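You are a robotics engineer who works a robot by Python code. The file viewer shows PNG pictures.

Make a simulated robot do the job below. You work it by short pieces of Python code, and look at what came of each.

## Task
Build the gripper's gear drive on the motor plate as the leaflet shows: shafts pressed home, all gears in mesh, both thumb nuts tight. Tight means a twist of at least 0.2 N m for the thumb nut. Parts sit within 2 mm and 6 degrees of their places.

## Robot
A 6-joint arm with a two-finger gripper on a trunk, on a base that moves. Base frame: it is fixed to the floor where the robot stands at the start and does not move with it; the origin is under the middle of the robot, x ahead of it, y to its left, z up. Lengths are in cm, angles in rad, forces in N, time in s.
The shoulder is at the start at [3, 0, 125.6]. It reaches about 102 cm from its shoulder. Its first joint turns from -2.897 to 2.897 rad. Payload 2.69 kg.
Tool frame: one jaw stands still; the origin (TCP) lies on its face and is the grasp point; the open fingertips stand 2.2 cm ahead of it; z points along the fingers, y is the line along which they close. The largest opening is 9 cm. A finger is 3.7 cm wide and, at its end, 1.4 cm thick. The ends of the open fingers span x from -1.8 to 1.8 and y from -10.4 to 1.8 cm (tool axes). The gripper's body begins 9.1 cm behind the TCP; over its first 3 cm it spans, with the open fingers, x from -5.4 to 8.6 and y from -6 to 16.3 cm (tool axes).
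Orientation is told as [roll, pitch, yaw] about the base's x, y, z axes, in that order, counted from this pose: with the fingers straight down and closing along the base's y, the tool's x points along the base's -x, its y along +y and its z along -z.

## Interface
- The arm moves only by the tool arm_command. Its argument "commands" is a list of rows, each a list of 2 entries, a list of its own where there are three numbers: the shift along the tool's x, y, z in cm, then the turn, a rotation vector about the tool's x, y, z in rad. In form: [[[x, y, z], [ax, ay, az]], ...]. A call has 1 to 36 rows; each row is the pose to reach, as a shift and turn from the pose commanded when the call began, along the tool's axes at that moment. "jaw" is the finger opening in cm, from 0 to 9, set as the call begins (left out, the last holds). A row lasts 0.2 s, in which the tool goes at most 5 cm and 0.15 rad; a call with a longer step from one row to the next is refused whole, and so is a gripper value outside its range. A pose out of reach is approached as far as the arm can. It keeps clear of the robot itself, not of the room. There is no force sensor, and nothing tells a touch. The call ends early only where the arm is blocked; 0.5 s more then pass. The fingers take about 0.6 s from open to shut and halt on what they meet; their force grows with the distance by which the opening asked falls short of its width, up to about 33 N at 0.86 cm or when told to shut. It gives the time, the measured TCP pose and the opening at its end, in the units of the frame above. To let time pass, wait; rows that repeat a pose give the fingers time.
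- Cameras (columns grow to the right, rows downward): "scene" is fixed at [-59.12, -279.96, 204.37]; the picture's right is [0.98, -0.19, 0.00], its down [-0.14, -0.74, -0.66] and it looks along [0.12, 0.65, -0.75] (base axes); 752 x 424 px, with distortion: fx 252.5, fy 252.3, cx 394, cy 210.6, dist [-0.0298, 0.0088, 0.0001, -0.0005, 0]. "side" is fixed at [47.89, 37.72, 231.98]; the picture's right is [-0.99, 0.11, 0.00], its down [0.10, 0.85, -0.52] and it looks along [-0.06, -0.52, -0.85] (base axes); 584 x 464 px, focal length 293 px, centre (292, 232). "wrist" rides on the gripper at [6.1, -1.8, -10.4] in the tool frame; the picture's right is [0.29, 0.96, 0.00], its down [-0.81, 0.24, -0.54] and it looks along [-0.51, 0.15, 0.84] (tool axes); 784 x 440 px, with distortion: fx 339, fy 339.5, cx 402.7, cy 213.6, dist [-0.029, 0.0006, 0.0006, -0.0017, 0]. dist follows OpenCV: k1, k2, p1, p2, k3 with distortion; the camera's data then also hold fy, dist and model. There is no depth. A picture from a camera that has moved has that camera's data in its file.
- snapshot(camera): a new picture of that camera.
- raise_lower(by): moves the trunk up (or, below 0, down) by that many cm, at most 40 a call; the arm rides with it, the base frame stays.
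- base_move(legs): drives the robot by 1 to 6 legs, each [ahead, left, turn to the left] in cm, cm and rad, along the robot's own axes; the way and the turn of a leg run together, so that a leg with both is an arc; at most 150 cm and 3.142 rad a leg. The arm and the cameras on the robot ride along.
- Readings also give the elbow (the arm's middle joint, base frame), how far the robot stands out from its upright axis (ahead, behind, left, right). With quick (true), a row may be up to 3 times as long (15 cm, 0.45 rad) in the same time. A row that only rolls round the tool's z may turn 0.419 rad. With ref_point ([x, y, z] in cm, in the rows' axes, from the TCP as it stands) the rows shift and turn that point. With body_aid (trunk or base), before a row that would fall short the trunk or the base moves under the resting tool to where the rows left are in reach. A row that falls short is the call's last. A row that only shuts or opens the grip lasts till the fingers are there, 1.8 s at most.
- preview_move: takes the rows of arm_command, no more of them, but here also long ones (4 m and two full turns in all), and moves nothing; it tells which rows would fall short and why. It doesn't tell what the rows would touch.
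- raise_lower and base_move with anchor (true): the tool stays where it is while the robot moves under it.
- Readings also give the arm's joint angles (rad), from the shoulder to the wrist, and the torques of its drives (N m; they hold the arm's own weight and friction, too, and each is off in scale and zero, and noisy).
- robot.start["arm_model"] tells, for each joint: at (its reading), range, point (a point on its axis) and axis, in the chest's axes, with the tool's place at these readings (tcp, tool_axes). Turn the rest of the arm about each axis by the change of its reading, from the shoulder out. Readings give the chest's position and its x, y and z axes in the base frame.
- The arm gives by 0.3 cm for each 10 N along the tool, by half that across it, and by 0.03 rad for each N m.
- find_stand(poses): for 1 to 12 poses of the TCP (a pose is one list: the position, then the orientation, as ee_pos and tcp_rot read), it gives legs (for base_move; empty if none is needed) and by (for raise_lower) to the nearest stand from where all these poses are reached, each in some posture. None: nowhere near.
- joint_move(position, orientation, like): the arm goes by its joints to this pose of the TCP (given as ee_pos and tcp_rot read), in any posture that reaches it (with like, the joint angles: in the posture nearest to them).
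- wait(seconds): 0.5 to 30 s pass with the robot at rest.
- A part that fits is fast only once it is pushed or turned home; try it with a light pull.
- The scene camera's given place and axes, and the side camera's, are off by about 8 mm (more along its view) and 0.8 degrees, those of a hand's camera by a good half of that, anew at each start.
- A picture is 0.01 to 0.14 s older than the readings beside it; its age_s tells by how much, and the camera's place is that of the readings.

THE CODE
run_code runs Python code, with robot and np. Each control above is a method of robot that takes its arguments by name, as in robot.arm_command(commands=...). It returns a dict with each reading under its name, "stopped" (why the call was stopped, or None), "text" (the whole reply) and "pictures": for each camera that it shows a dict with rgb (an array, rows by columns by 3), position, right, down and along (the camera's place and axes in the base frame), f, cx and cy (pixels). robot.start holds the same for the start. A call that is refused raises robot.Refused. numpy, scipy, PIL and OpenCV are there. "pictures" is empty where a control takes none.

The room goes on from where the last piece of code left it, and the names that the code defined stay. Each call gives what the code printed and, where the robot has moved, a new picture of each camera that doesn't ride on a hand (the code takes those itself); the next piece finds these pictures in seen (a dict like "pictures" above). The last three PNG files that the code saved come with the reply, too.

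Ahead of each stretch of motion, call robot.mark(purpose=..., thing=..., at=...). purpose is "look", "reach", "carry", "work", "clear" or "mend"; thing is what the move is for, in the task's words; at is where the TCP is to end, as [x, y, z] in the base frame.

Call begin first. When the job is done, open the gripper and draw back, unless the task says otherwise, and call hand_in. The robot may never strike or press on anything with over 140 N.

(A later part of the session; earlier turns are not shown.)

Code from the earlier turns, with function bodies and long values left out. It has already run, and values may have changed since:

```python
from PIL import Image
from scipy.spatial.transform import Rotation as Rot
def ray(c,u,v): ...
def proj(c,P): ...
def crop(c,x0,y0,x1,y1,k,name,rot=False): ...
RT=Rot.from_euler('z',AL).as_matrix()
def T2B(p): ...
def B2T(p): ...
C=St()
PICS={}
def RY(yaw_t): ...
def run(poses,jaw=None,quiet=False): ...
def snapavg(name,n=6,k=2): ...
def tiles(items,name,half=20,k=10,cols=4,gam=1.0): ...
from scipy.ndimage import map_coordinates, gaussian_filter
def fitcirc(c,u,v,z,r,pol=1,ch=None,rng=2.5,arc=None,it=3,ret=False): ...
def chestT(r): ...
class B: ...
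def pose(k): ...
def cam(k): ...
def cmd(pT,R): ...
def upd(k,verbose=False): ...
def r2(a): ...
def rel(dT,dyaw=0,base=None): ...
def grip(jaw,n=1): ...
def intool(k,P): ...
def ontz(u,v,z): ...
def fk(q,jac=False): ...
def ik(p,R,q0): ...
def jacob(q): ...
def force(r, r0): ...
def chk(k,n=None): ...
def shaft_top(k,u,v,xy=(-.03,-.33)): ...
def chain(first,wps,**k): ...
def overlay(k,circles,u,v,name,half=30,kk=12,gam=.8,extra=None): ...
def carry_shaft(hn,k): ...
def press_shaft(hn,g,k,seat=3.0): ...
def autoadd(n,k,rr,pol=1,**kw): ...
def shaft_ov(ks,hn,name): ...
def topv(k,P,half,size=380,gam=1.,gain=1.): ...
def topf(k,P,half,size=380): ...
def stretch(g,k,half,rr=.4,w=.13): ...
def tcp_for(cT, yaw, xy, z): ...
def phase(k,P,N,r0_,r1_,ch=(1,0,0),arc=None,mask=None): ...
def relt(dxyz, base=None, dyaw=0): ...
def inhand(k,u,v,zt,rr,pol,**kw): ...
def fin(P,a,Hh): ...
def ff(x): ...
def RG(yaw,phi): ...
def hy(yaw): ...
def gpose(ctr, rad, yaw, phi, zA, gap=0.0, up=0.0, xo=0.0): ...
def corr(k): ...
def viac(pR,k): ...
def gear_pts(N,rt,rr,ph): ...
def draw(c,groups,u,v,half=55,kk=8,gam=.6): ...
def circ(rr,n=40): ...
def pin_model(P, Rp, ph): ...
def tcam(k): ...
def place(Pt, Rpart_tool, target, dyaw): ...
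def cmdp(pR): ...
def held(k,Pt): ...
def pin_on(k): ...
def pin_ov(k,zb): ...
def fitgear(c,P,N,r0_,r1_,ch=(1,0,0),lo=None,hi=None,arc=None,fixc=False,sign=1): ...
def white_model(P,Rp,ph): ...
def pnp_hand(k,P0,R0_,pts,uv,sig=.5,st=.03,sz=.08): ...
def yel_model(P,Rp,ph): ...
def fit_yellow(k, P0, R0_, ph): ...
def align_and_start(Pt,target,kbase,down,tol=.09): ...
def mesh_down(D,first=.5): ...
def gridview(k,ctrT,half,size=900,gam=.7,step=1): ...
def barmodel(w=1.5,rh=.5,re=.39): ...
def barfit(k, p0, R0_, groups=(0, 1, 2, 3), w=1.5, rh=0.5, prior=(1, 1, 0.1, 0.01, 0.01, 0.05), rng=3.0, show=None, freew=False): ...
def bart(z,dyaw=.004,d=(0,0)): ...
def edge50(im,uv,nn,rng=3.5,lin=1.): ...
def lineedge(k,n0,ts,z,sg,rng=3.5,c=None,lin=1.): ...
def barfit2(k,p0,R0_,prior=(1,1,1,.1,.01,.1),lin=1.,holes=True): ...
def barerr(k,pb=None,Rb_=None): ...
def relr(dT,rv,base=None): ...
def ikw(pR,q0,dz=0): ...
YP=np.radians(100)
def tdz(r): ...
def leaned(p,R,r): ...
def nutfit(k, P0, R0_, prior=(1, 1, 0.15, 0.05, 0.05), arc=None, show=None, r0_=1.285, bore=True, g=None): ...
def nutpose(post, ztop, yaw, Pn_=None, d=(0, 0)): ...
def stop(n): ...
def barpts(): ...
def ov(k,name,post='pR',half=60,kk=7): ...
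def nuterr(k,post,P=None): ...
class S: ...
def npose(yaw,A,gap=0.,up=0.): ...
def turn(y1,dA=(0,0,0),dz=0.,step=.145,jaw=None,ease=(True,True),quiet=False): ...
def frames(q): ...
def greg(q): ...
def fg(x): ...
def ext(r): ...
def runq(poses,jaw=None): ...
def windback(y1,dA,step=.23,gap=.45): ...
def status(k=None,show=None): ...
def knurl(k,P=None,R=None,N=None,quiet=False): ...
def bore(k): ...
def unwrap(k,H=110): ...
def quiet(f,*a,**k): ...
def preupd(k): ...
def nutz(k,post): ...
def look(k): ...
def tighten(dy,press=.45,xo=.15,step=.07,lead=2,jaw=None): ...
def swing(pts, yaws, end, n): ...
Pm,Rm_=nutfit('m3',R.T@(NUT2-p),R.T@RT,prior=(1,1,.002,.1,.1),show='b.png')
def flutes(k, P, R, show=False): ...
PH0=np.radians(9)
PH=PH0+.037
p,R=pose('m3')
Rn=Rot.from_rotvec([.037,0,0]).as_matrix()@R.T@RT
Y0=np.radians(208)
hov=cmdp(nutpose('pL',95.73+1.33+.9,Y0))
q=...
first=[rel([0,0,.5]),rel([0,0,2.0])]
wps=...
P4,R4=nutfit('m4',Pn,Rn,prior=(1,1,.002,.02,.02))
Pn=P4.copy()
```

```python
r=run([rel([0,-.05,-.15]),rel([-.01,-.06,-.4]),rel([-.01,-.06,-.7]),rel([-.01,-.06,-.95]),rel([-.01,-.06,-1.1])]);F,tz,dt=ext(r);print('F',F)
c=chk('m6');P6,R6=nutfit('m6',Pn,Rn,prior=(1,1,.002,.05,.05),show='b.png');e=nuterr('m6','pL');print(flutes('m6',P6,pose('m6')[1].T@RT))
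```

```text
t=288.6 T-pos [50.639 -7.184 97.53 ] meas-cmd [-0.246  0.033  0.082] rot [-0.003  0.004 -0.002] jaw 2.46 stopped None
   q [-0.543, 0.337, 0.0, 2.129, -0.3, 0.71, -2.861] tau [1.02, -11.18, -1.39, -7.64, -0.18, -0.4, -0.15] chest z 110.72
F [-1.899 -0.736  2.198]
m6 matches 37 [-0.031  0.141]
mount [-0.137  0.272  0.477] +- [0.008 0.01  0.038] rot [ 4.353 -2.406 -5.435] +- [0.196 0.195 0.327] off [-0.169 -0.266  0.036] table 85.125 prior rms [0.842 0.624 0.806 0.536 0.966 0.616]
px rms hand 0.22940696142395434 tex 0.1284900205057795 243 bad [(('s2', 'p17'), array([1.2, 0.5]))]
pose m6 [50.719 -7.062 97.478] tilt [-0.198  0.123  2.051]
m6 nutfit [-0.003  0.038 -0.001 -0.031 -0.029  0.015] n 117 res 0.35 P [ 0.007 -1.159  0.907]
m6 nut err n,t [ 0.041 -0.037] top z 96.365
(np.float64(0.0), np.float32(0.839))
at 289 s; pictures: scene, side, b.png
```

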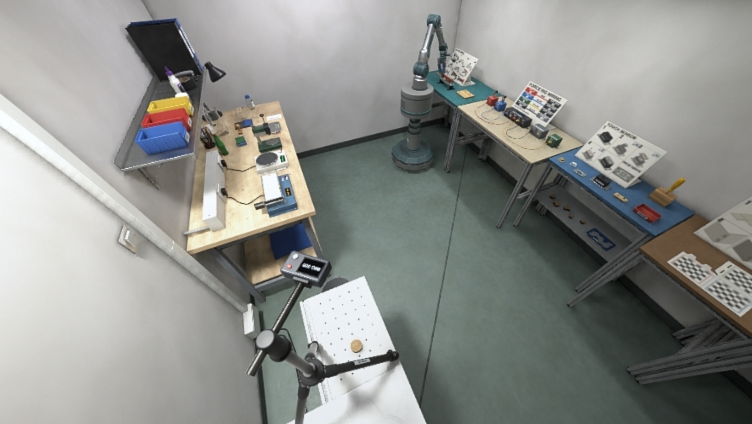

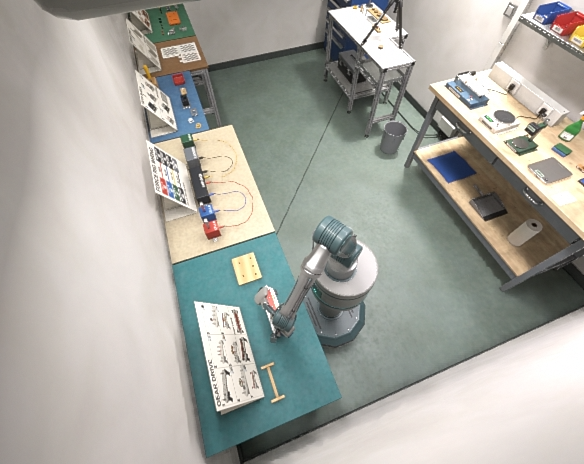

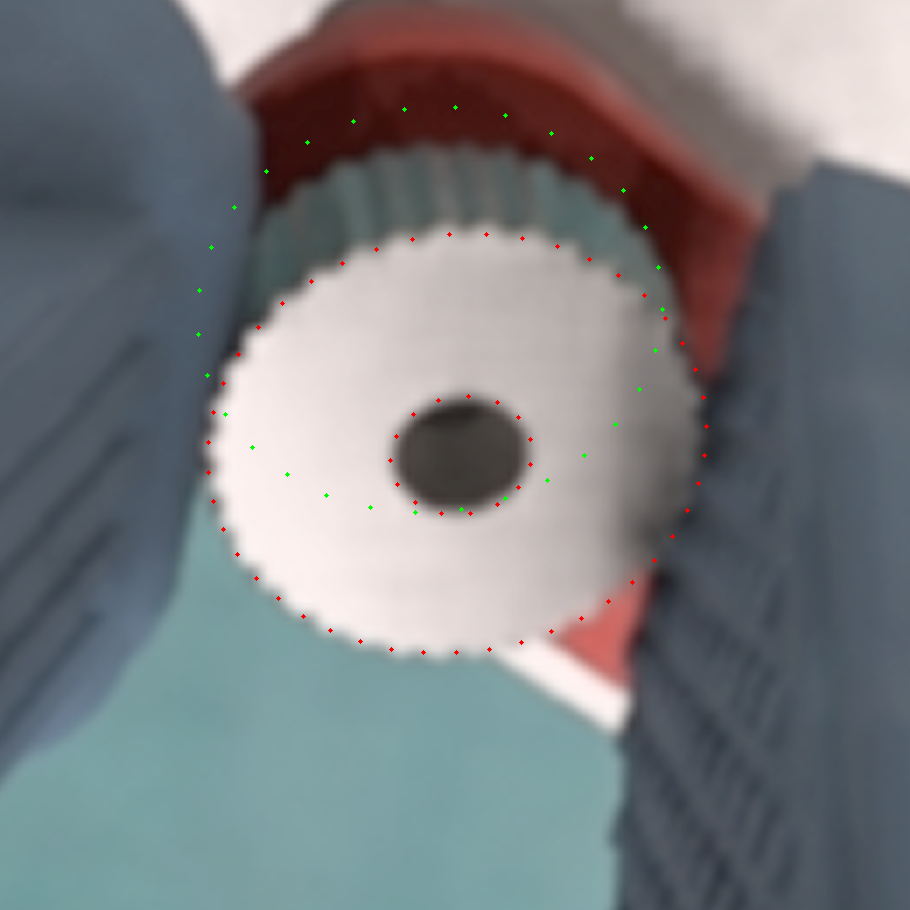

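```python
Pn=P6.copy();S.yaw=Y0;S.A=C.p+C.R@Pn;S.dR=C.R@RG(Y0,PH).T;print(B2T(S.A),Rot.from_matrix(S.dR).as_rotvec())
def endyaw():
    q=np.array(C.last['joint angles']);y=S.yaw
    while True:
        y2=y-np.radians(10 if q[6]<2.5 else 1);q2,e=ikw(npose(y2,S.A),q)
        if q2[6]>2.93: return y
        y,q=y2,q2
def stroke(y1,dA=(0,0,0),dz=None,step=.18,jaw=None):
    y0=S.yaw;dz=-.1*(y0-y1)/2/np.pi if dz is None else dz
    n=int(np.ceil((y0-y1)/step+1.2));w=np.ones(n);w[0]=w[-1]=.4;s=np.cumsum(w)/w.sum()
    ps=[npose(y0+(y1-y0)*x,S.A+T2B(dA)*min(1,(i+1)/3)+[0,0,dz*x]) for i,x in enumerate(s)]
    r=runq(ps,jaw=jaw);S.yaw=y1;S.A=S.A+T2B(dA)+[0,0,dz];return r
YE=endyaw();print(np.degrees(YE))
robot.mark(purpose="work",thing="thumb nut",at=npose(YE,S.A)[0].tolist())
r=stroke(YE,dA=(-.03,0,-.08));status()
c=chk('m7');print(nutz('m7','pL'));knurl('m6',N=36);knurl('m7',N=36)
Image.fromarray(np.hstack([bore(q) for q in ['n7c','n9','m6','m7']])).save('b.png')
Image.fromarray(PICS['m7']['rgb']).resize((1568,880),Image.BICUBIC).save('a.png');print(nutz('m6','pL'))
```

```text
[50.441 -6.36  96.337] [ 0.004  0.    -0.   ]
-122.9999999999998
t=295.9 meas-cmd [-0.074  0.112  0.102] jaw 2.46 stopped None q7 2.934
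   F [-0.344 -0.582  3.519] twist -0.02 j7 0.01
m7 matches 45 [-0.189  0.048]
mount [-0.135  0.271  0.478] +- [0.008 0.01  0.038] rot [ 4.392 -2.386 -5.437] +- [0.194 0.192 0.325] off [-0.169 -0.266  0.037] table 85.126 prior rms [0.838 0.626 0.812 0.537 0.963 0.614]
px rms hand 0.22940028536218735 tex 0.1294960235601934 243 bad [(('s2', 'p17'), array([1.2, 0.5]))]
pose m7 [51.133 -6.743 97.347] tilt [-0.251  0.067  2.555]
(np.float64(96.28473281701407), array(0.071))
m6 N 36 phase -2.88 amp 0.055 [-2.2 -4.  -2.8 -2.9]
m7 N 36 phase 0.16 amp 0.057 [-0.9  0.4  1.9  0.2]
(np.float64(96.42004021435385), array(0.036))
at 296 s; pictures: scene, side, b.png, a.png
```

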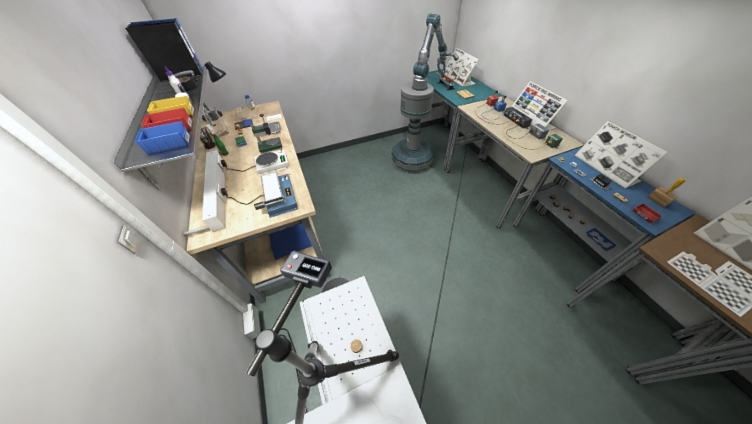

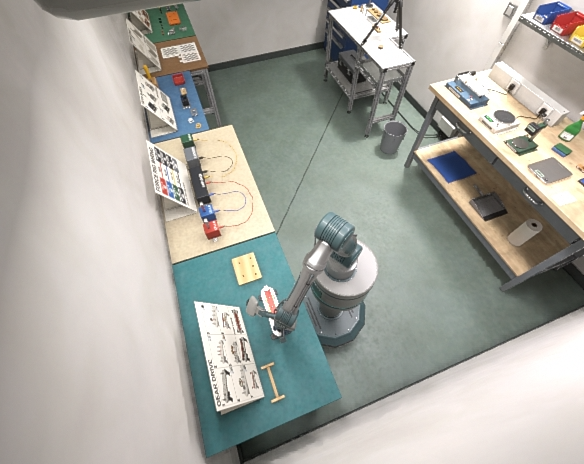

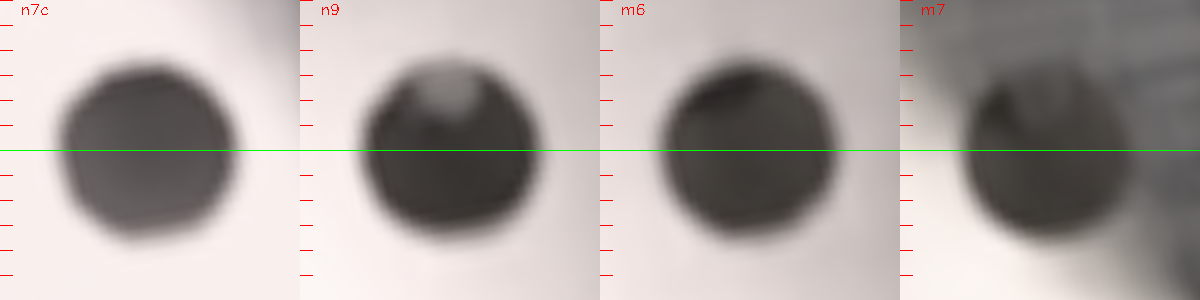

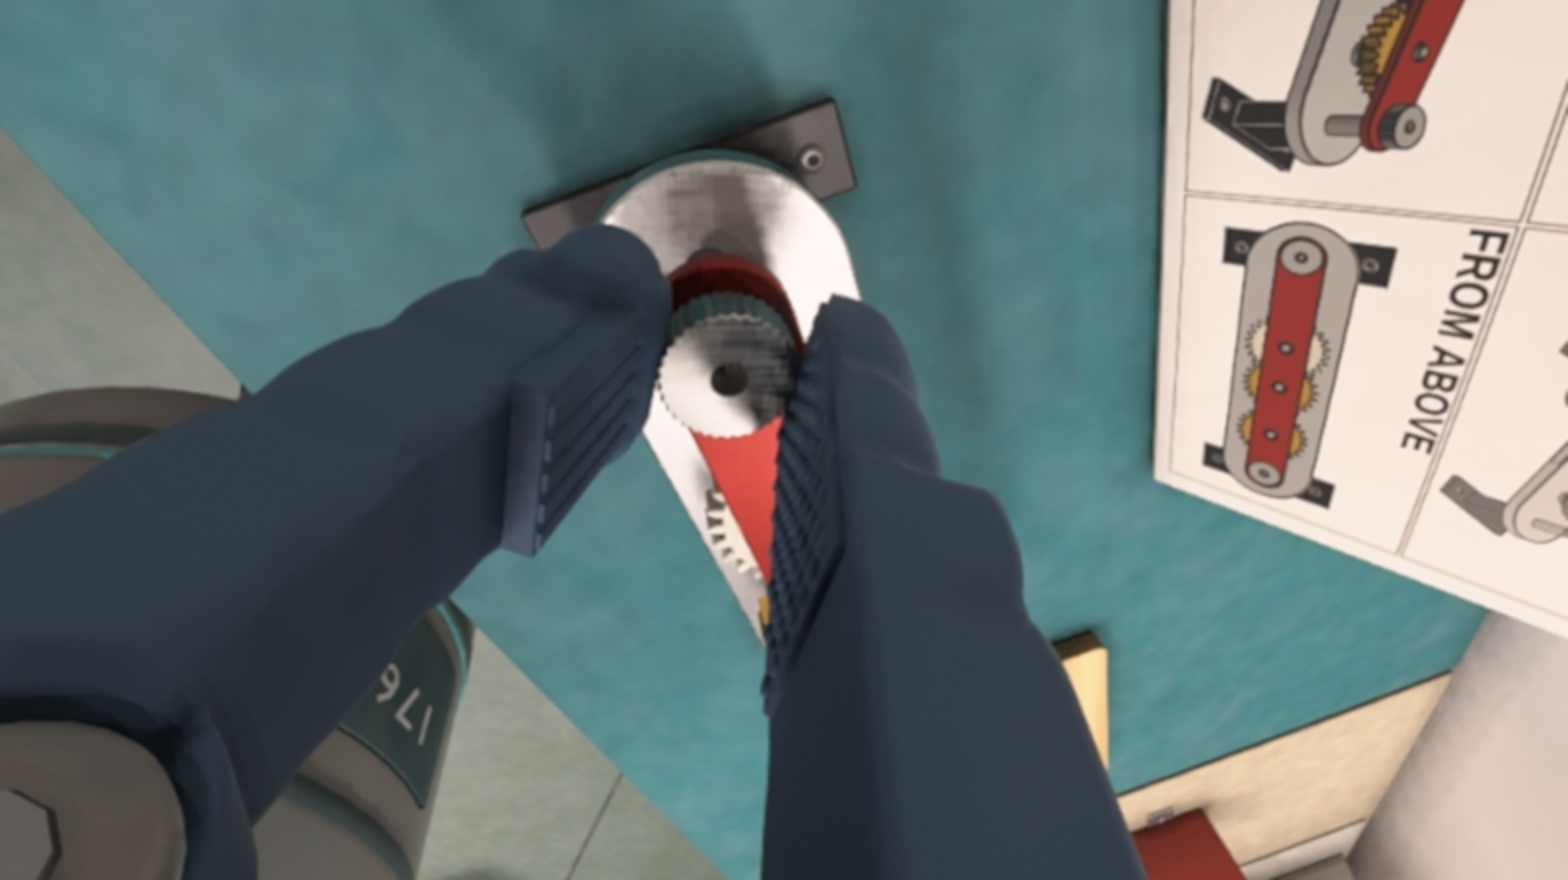

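```python
def windback2(y1,dA,PH1,Pn1,step=.24,gap=.45):
    global PH,Pn
    y0=S.yaw;A=S.A+T2B(dA);PHa,Pa=PH,Pn.copy()
    ps=[npose(y0,S.A+T2B(dA)*.5),npose(y0,A,gap=.15),npose(y0,A,gap=.38,up=.1)]
    n=int(np.ceil(abs(y1-y0)/step+1.6));w=np.ones(n);w[0]=w[-1]=.4;w[1]=w[-2]=.8;s=np.cumsum(w)/w.sum()
    for x in s:
        PH=PHa+(PH1-PHa)*x;Pn=Pa+(Pn1-Pa)*x;ps.append(npose(y0+(y1-y0)*x,A,gap=gap,up=.15))
    ps+=[npose(y1,A,gap=.2,up=.05),npose(y1,A,gap=.08)]
    r=runq(ps,jaw=3.6);S.yaw=y1;S.A=A;return r
Y0=np.radians(210);Pg=np.array([0,-1.17,.85]);Rn=RG(0,PH0).T@RT@Rot.from_euler('z',-YP).as_matrix()
hist=[]
for i in range(3):
    r=windback2(Y0,(0,0,.1 if i==0 else .02),PH0,Pg)
    r=run([npose(Y0,S.A),npose(Y0,S.A)],jaw=2.0,quiet=True)
    if not 2.3<r['gripper_width']<2.62 or r['stopped']: print('odd grip',r['text']);break
    YE=endyaw();r=stroke(YE);tw=status();k='m8'+'abc'[i]
    c=snapavg(k,k=0);c['contact']=True;quiet(upd,k);z=nutz(k,'pL')[0];print(k,'end yaw %.0f nut top %.3f tcp z %.3f'%(np.degrees(YE),z,pose(k)[0][2]),quiet(nutfit,k,Pn,Rn,prior=(1,1,.002,.02,.02))[0]);hist.append(k)
    if r['stopped'] or abs(z-(96.18-.095*i))>.09 or np.linalg.norm(ext(r)[0])>9: break
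Image.fromarray(np.vstack([np.hstack([bore(q) for q in ['n11','n12','n16b']]),np.hstack([bore(q) for q in (hist+hist[-1:]*2)[:3]])])).save('b.png')
Image.fromarray(PICS[k]['rgb']).resize((1568,880),Image.BICUBIC).save('a.png')
```

```text
t=302.5 meas-cmd [-0.145  0.101 -0.045] jaw 3.58 stopped None q7 -2.964
t=310.7 meas-cmd [-0.07   0.142 -0.052] jaw 2.49 stopped None q7 2.932
   F [-1.319  2.488  0.424] twist -0.01 j7 -0.06
m8a end yaw -127 nut top 96.167 tcp z 97.127 [-0.021 -1.19   0.847]
t=317.6 meas-cmd [-0.08   0.075 -0.011] jaw 3.59 stopped None q7 -2.948
t=325.8 meas-cmd [-0.223  0.148  0.011] jaw 2.47 stopped None q7 2.934
   F [-2.08   1.673  1.844] twist 0.02 j7 0.02
m8b end yaw -127 nut top 96.078 tcp z 97.096 [-0.003 -1.183  0.848]
t=332.8 meas-cmd [-0.031  0.022 -0.038] jaw 3.58 stopped None q7 -2.96
t=341.0 meas-cmd [-0.102  0.098 -0.015] jaw 2.5 stopped None q7 2.932
   F [-1.142  0.102 -0.957] twist -0.03 j7 -0.05
m8c end yaw -127 nut top 95.955 tcp z 96.968 [ 0.008 -1.185  0.848]
at 341 s; pictures: scene, side, b.png, a.png
```

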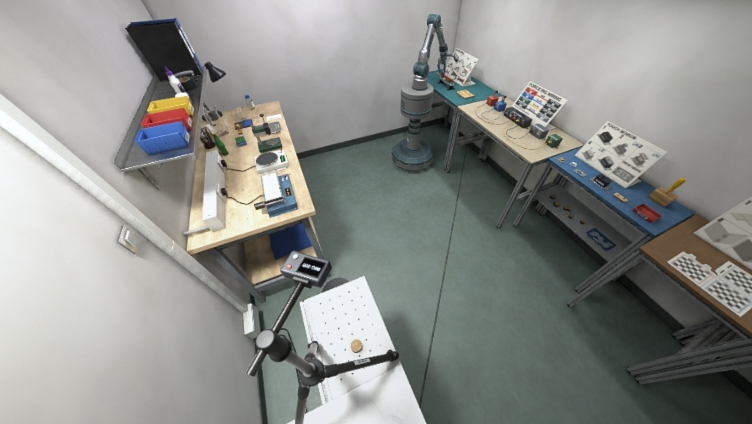

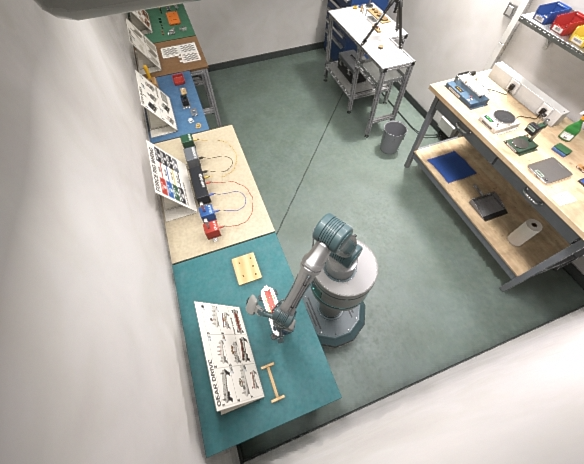

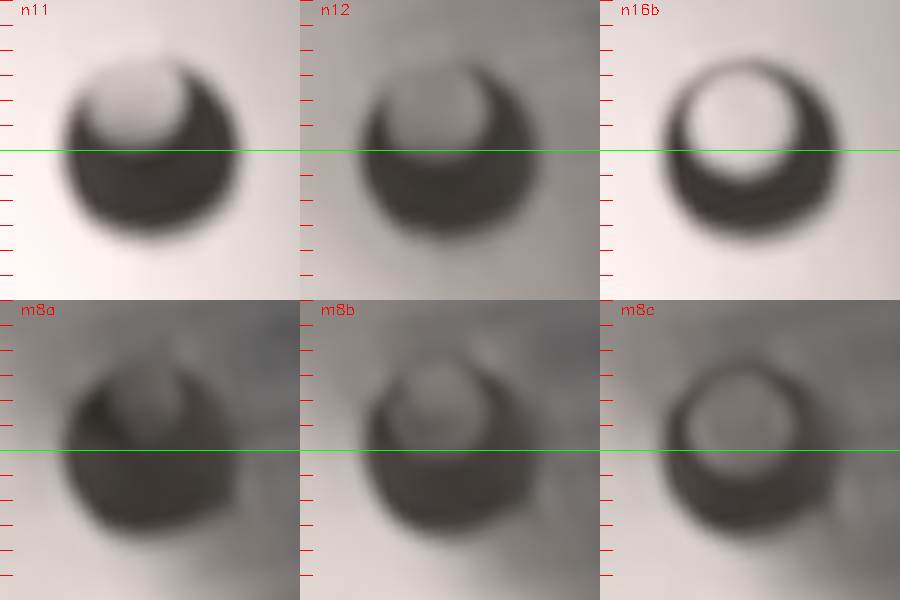

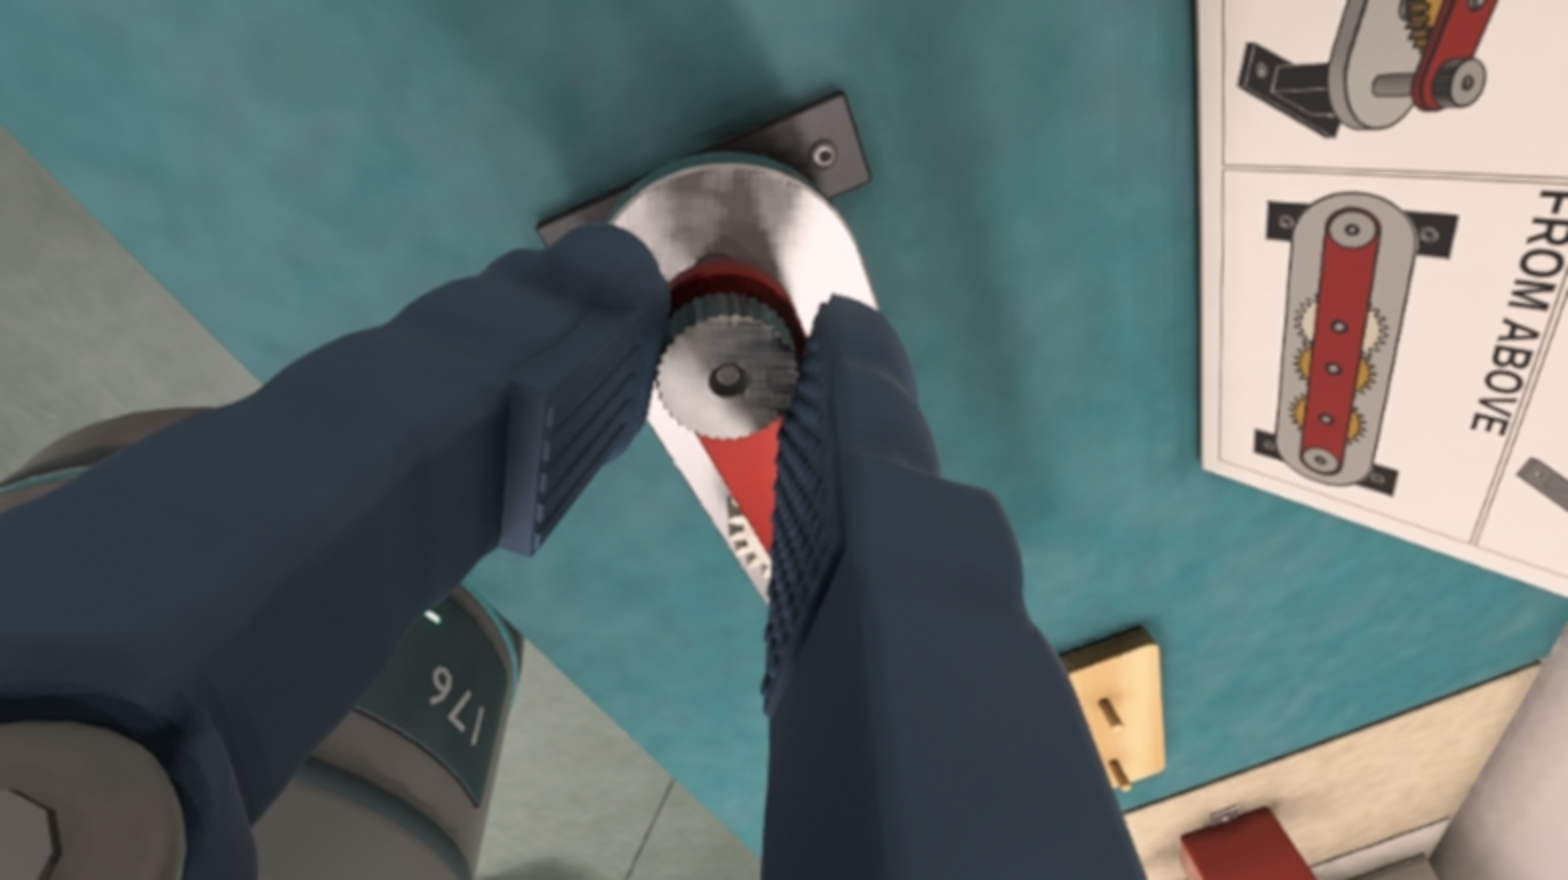

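```python
r=windback2(Y0,(0,0,.05),PH0,Pg)
r=run([npose(Y0,S.A),npose(Y0,S.A)],jaw=0,quiet=True);print(r['gripper_width'])
a0=look('m9');ph0=knurl('m9',N=36,quiet=True)
for i,y in enumerate((95,40,-15,-70)):
    r=turn(np.radians(y),dz=-.02 if i==0 else -.005,quiet=True);tw=status();k='m10'+'abcd'[i];look(k)
    ph=knurl(k,N=36,quiet=True);sl=(ph-ph0+5)%10-5;print('   slip',round(sl,2));ph0=ph
    if tw>.11 or sl>3 or sl<-2.5: break
Image.fromarray(np.hstack([bore(q) for q in ['n34','m8c','m9',k]])).save('b.png')
Image.fromarray(PICS[k]['rgb']).resize((1568,880),Image.BICUBIC).save('a.png')
```

```text
t=347.9 meas-cmd [-0.036  0.044  0.016] jaw 3.56 stopped None q7 -2.95
2.46
    m9 hand yaw -149.9 phase 0.90  nut angle mod10 1.01 P [-0.048 -1.158  0.853]
   F [-4.052 -0.7    3.073] twist 0.07 j7 0.03
    m10a hand yaw 95.2 phase 1.48  nut angle mod10 6.71 P [-0.03  -1.133  0.856]
   slip 0.59
   F [-2.687  2.273  0.899] twist 0.22 j7 0.19
    m10b hand yaw 40.6 phase 1.65  nut angle mod10 2.22 P [ 0.069 -1.189  0.847]
   slip 0.17
at 354 s; pictures: scene, side, b.png, a.png
```

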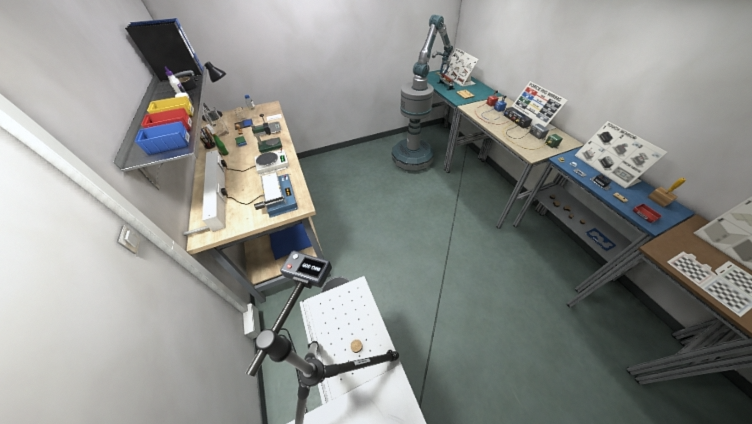

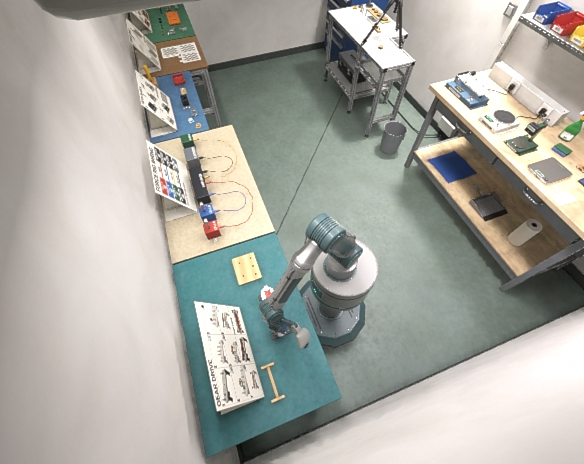

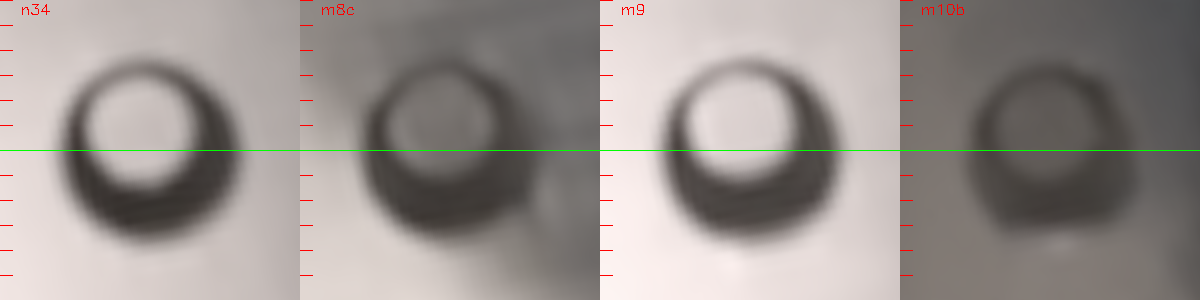

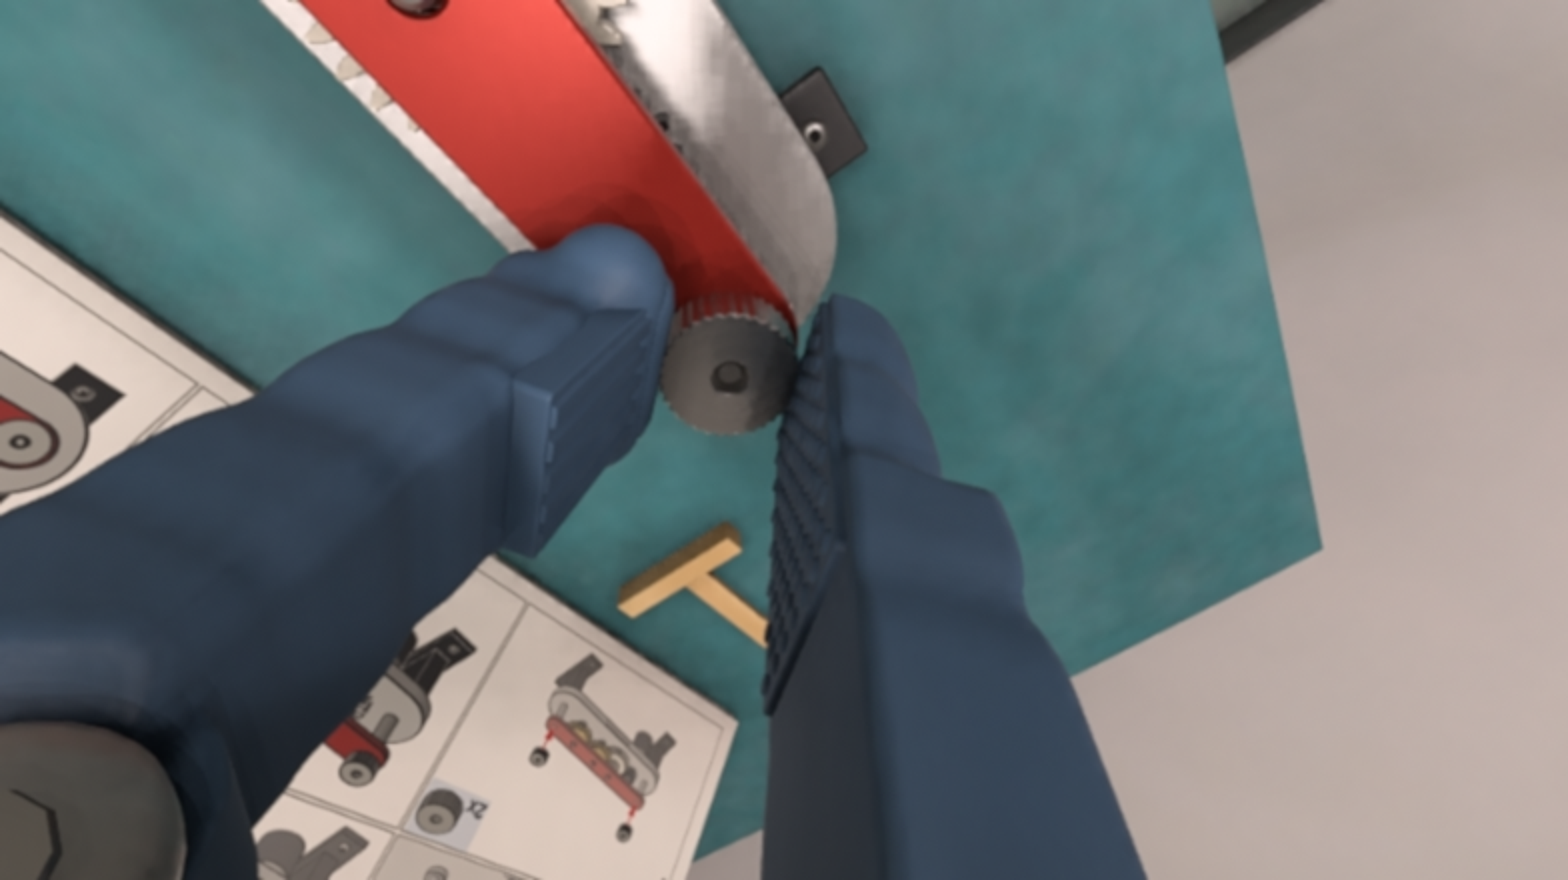

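```python
r=tighten(np.radians(25),press=.5,xo=.18,lead=2);status();look('m11')
for i in range(2):
    r=tighten(np.radians(8),press=.5,xo=.18,lead=0);status();look('m12'+'ab'[i])
```

```text
F [-12.834  12.926   7.915] twist 0.29 j7 0.07
    m11 hand yaw 15.1 phase 4.11  nut angle mod10 9.24 P [ 0.083 -1.157  0.852]
   F [-6.551 15.412  2.859] twist 0.24 j7 0.07
    m12a hand yaw 7.2 phase 0.04  nut angle mod10 7.20 P [ 0.193 -1.153  0.853]
   F [-6.684 16.554  5.099] twist 0.38 j7 0.19
    m12b hand yaw -0.8 phase -0.51  nut angle mod10 8.69 P [ 0.155 -1.141  0.855]
at 358 s; pictures: scene, side
```

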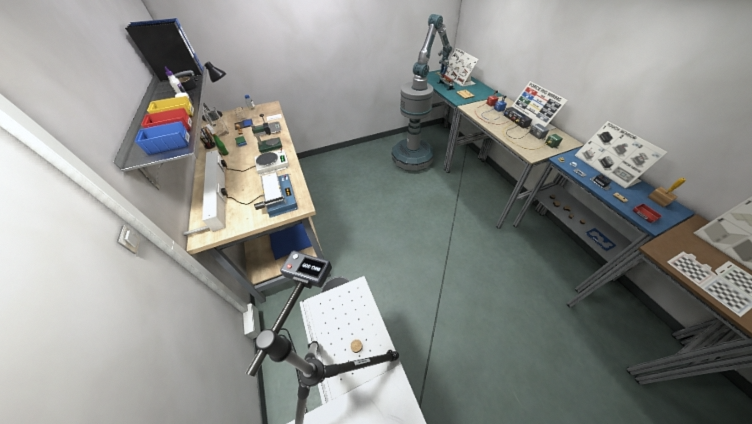

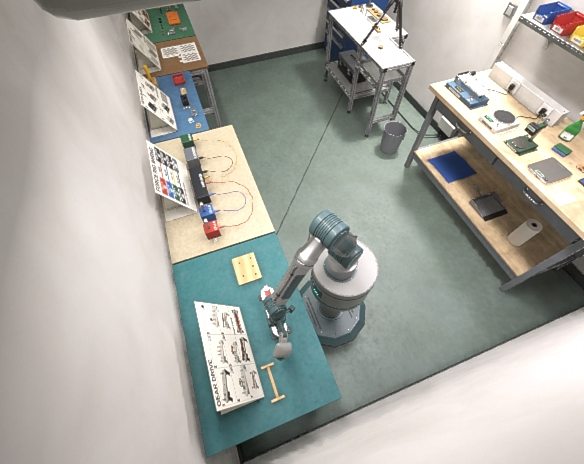

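```python
Image.fromarray(np.vstack([unwrap(q) for q in ['m9','m10a','m10b','m11','m12a','m12b']])).save('a.png')
for q in ['m10a','m10b','m11','m12a','m12b']: knurl(q,N=36)
tiles([(q,366,184) for q in ['m11','m12a','m12b']],'b.png',half=46,k=7,cols=3,gam=.6)
```

```text
m10a N 36 phase 1.48 amp 0.047 [ 1.8 -0.6  2.   1.7]
m10b N 36 phase 1.65 amp 0.016 [-4.9  4.1  0.7  1.1]
m11 N 36 phase 4.11 amp 0.034 [-4.5  3.  -3.9  4.1]
m12a N 36 phase 0.04 amp 0.034 [ 2.1  4.4 -1.1  0.2]
m12b N 36 phase -0.51 amp 0.025 [ 0.6  0.8 -4.1 -0.6]
at 358 s; pictures: a.png, b.png
```

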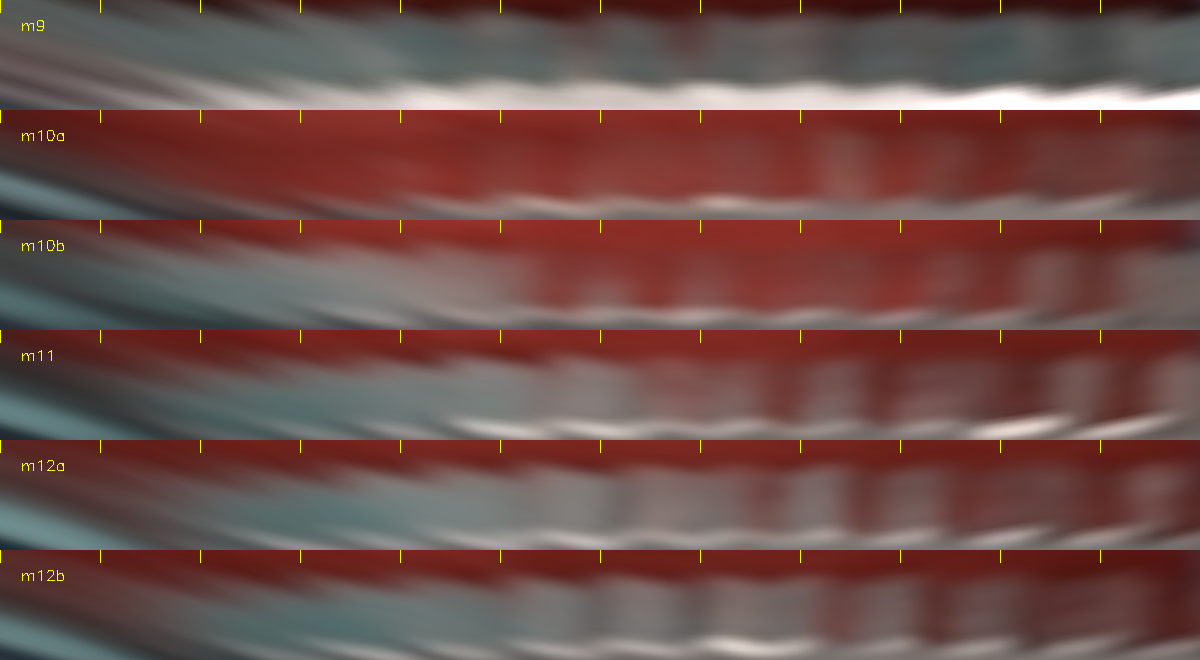

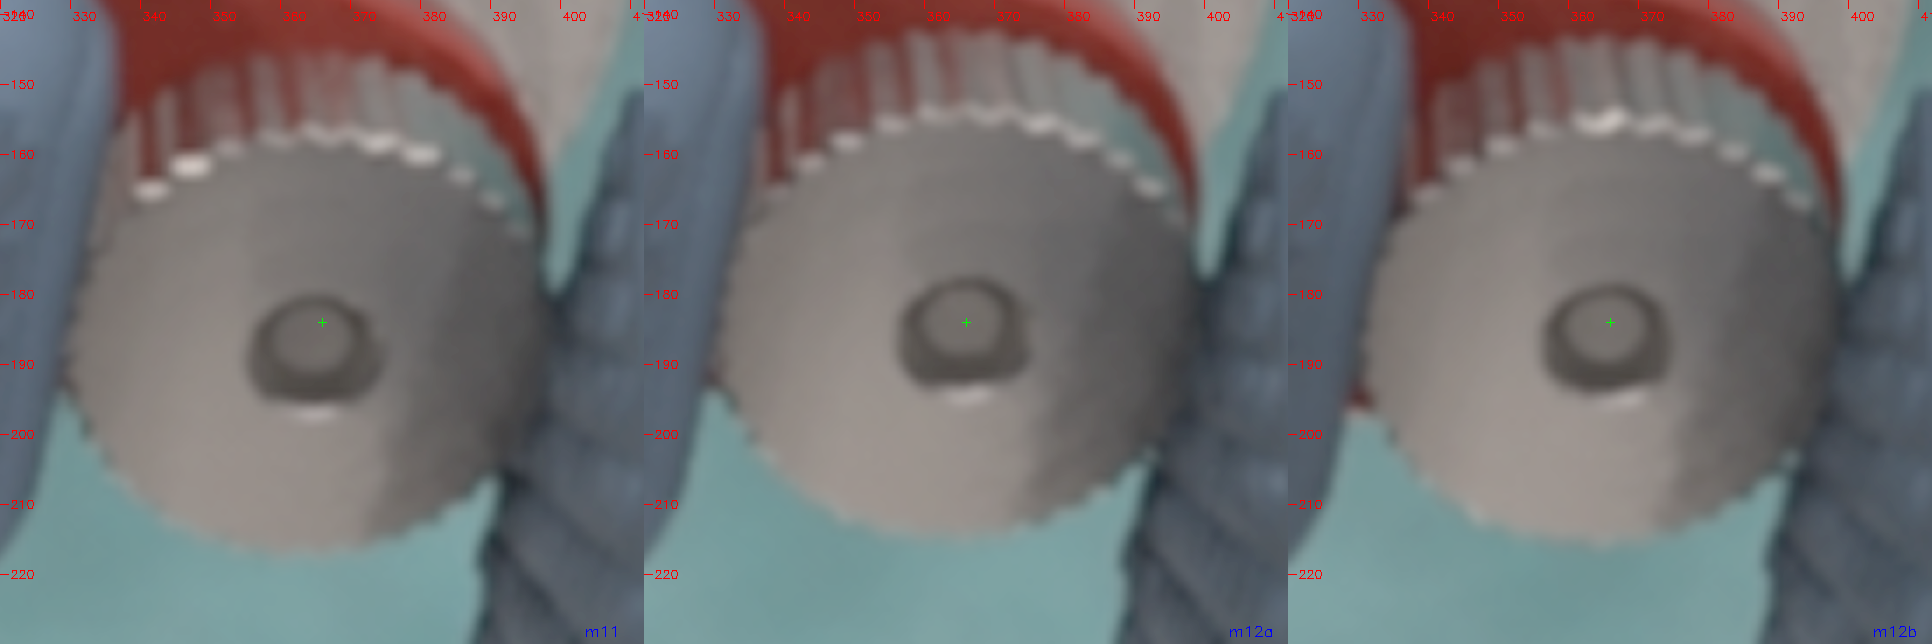

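```python
fin_=cmd([47.5,-12.5,107],RY(0))
robot.mark(purpose="clear",thing="thumb nut",at=fin_[0].tolist())
first=[npose(S.yaw,S.A,gap=-.1),npose(S.yaw,S.A,gap=.15),npose(S.yaw,S.A,gap=.4,up=.2),npose(S.yaw,S.A,gap=.45,up=1.2),npose(S.yaw,S.A,gap=.45,up=2.8)]
r=run(chain(first,[(T2B([49,-7,103]),RG(0,PH*.6)),fin_],v=3.2),jaw=6)
c=snapavg('f1',k=2);upd('f1')
s=robot.snapshot(camera='side')['pictures']['side'];crop(s,165,225,345,460,7,'a.png')
```

```text
t=360.5 T-pos [ 47.456 -12.549 107.01 ] meas-cmd [-0.092  0.09   0.096] rot [-0.002  0.001  0.002] jaw 5.96 stopped None
   q [-0.342, 0.066, 0.0, 2.171, 0.002, 0.901, 0.335] tau [-0.51, -7.1, -1.38, -9.12, 0.03, 0.06, 0.01] chest z 110.56
f1 matches 66 [-0.145  0.092]
mount [-0.134  0.272  0.477] +- [0.008 0.009 0.038] rot [ 4.391 -2.329 -5.465] +- [0.186 0.182 0.32 ] off [-0.168 -0.269  0.037] table 85.129 prior rms [0.831 0.628 0.806 0.547 0.952 0.606]
px rms hand 0.22928682451045937 tex 0.13157010556111004 248 bad [(('s2', 'p17'), array([1.2, 0.5]))]
pose f1 [ 47.524 -12.56  106.98 ] tilt [ 0.003  0.001 -1.569]
at 360 s; pictures: scene, side, f1.png, a.png
```

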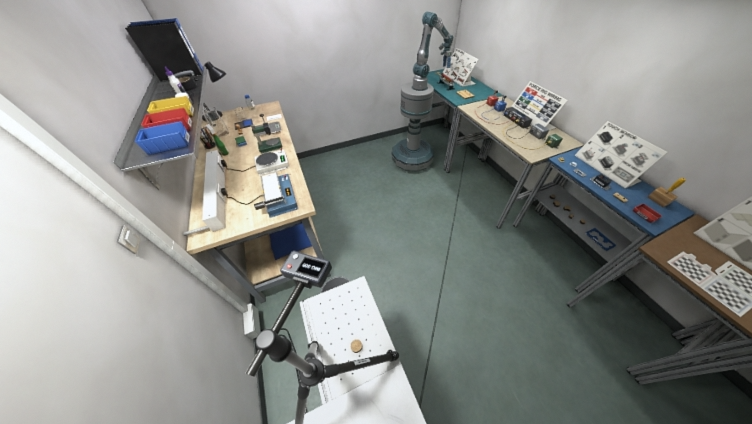

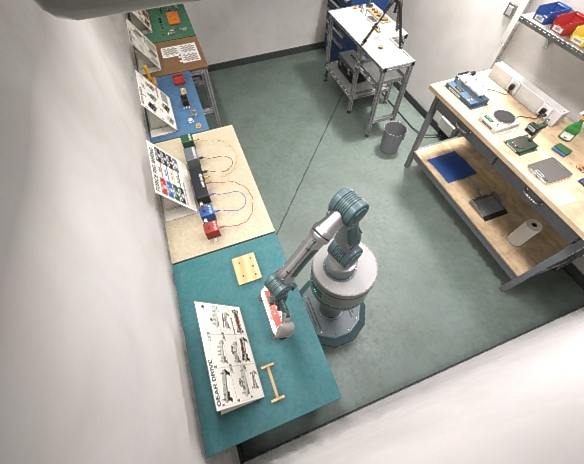

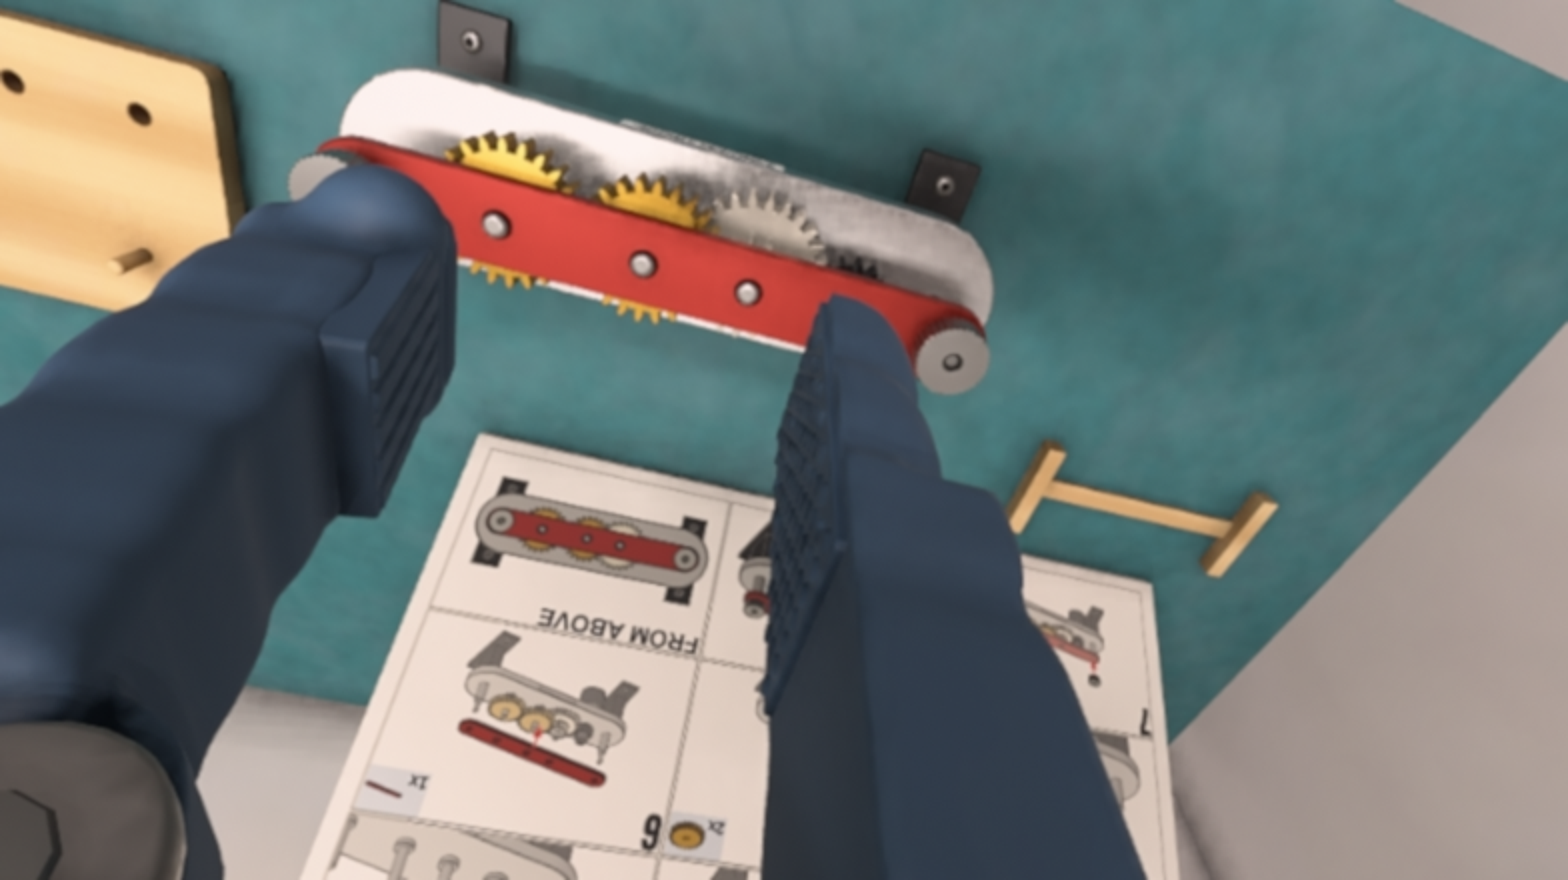

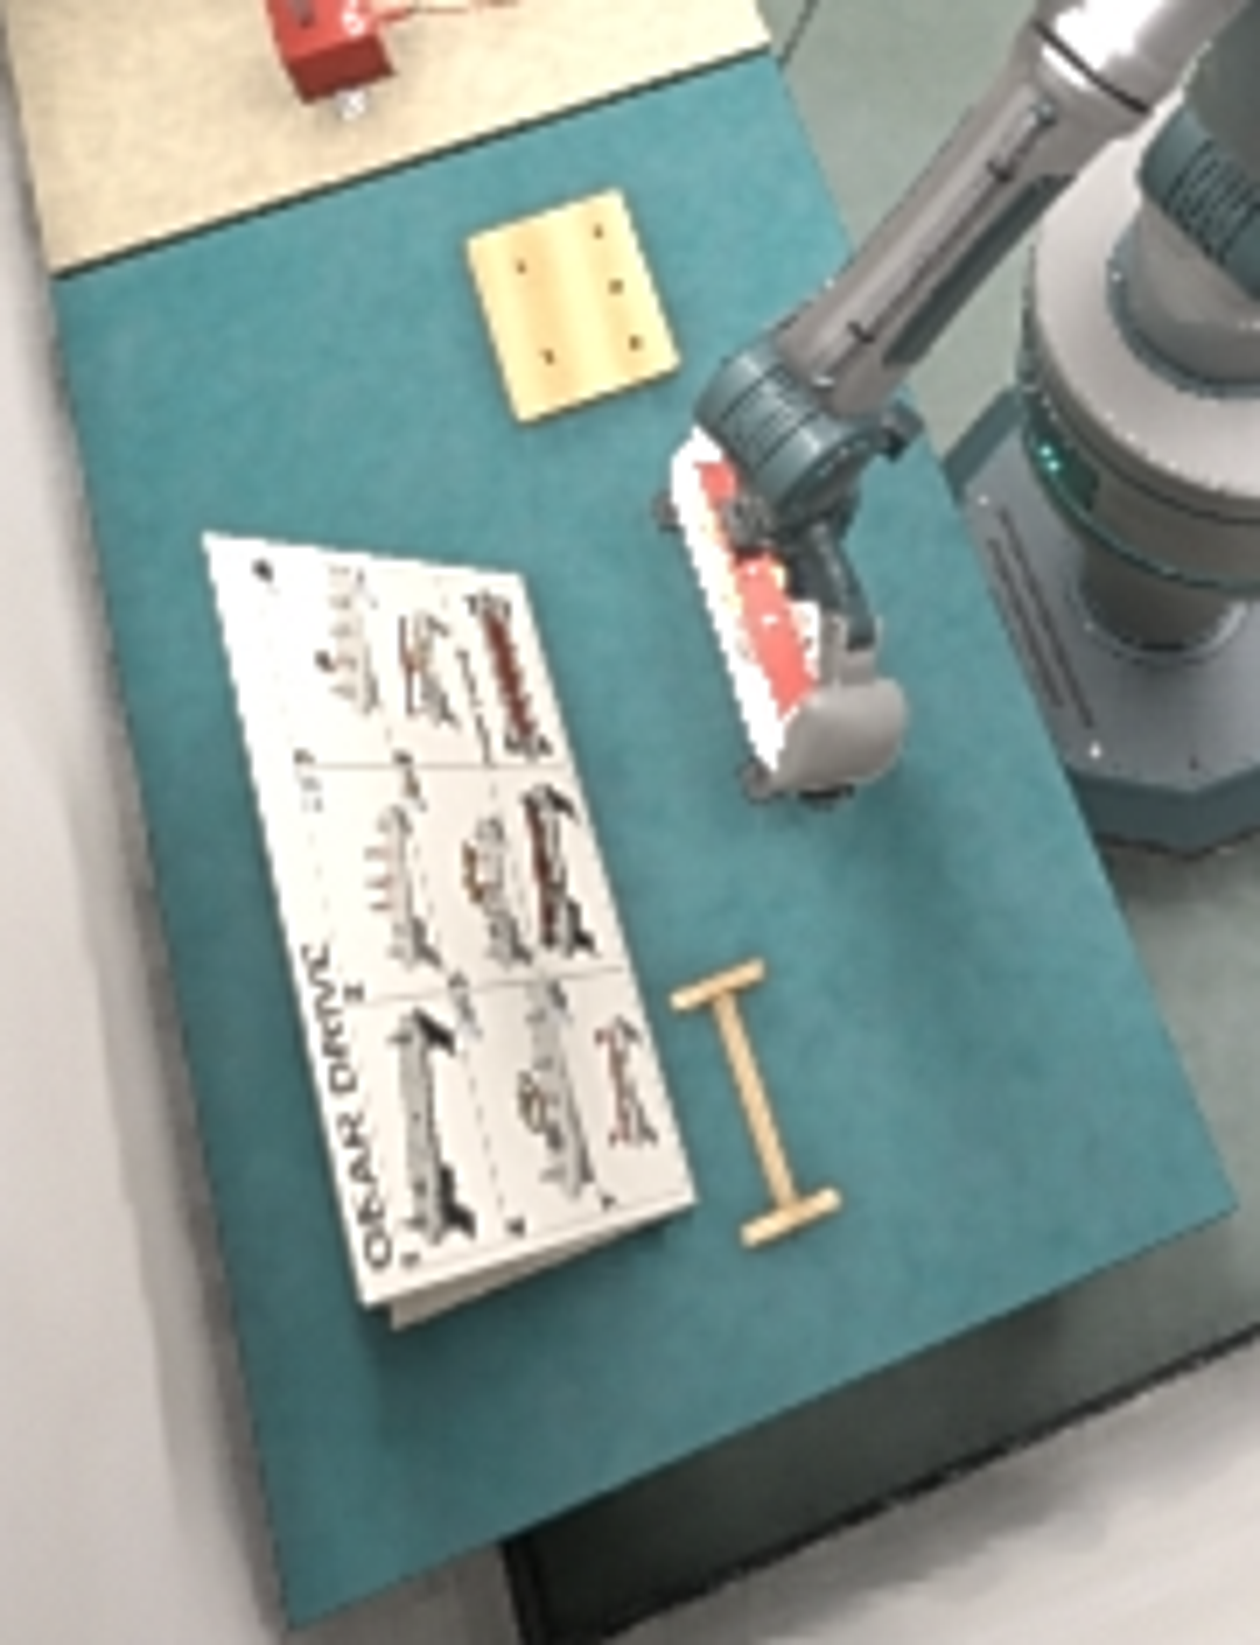

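```python
c=cam('f1');c['rgb']=PICS['f1']['rgb'];zp=B.P['h2'][2]
G=[(barpts(),(255,255,0),1)]+[(np.r_[B.P[n][:2],zp+3.65]+circ(.3,14),(0,255,0),1) for n in('h1','h2','h3')]
G+=[(np.r_[B.P[n][:2],zp+z]+circ(rr,70),(0,255,255),1) for n,z,rr in [('h3',2.62,2.6),('h2',2.62,2.6),('h1',1.44,2.8),('mt',1.44,1.4),('pL',4.84,1.3),('pR',4.84,1.3)]]
T=[draw(c,G,u,v,half=60,kk=8,gam=.7) for u,v in [(215,100),(335,125),(440,150)]]
Image.fromarray(np.hstack(T[:2])).save('a.png');Image.fromarray(T[2]).save('b.png')
# shaft top heights from oblique views
for k in ['f1','n14a','n15c','n4']:
    out=[]
    for n in ('h1','h2','h3'):
        u,v=proj(cam(k),np.r_[B.P[n][:2],zp+3.65])[0]
        if not(12<u<770 and 12<v<430): out.append(None);continue
        a=fitcirc(PICS[k],u,v,zp+3.65,.36,-1,ch=[0,.5,.5],rng=2.5);d=ray(cam(k),a[0],a[1]);o=np.array(cam(k)['position']);s=((B.P[n]-o)[:2]@d[:2])/(d[:2]@d[:2]);out.append((round(float((o+s*d)[2]-zp),2),round(float(a[3]),2)))
    print(k,out)
s0=robot.start['pictures']['side']['rgb'];s1=robot.snapshot(camera='side')['pictures']['side']['rgb']
Image.fromarray(np.hstack([s0[150:464,130:360],s1[150:464,130:360]])).resize((460*4,314*4),Image.BICUBIC).save('c.png')
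```

```text
f1 [(3.68, 0.08), (3.67, 0.13), (3.71, 0.11)]
n14a [(3.68, 0.28), (3.7, 0.39), (3.74, 0.17)]
n15c [None, (3.78, 0.57), (3.8, 0.29)]
n4 [None, (3.74, 0.29), (3.44, 0.49)]
at 360 s; pictures: a.png, b.png, c.png
```

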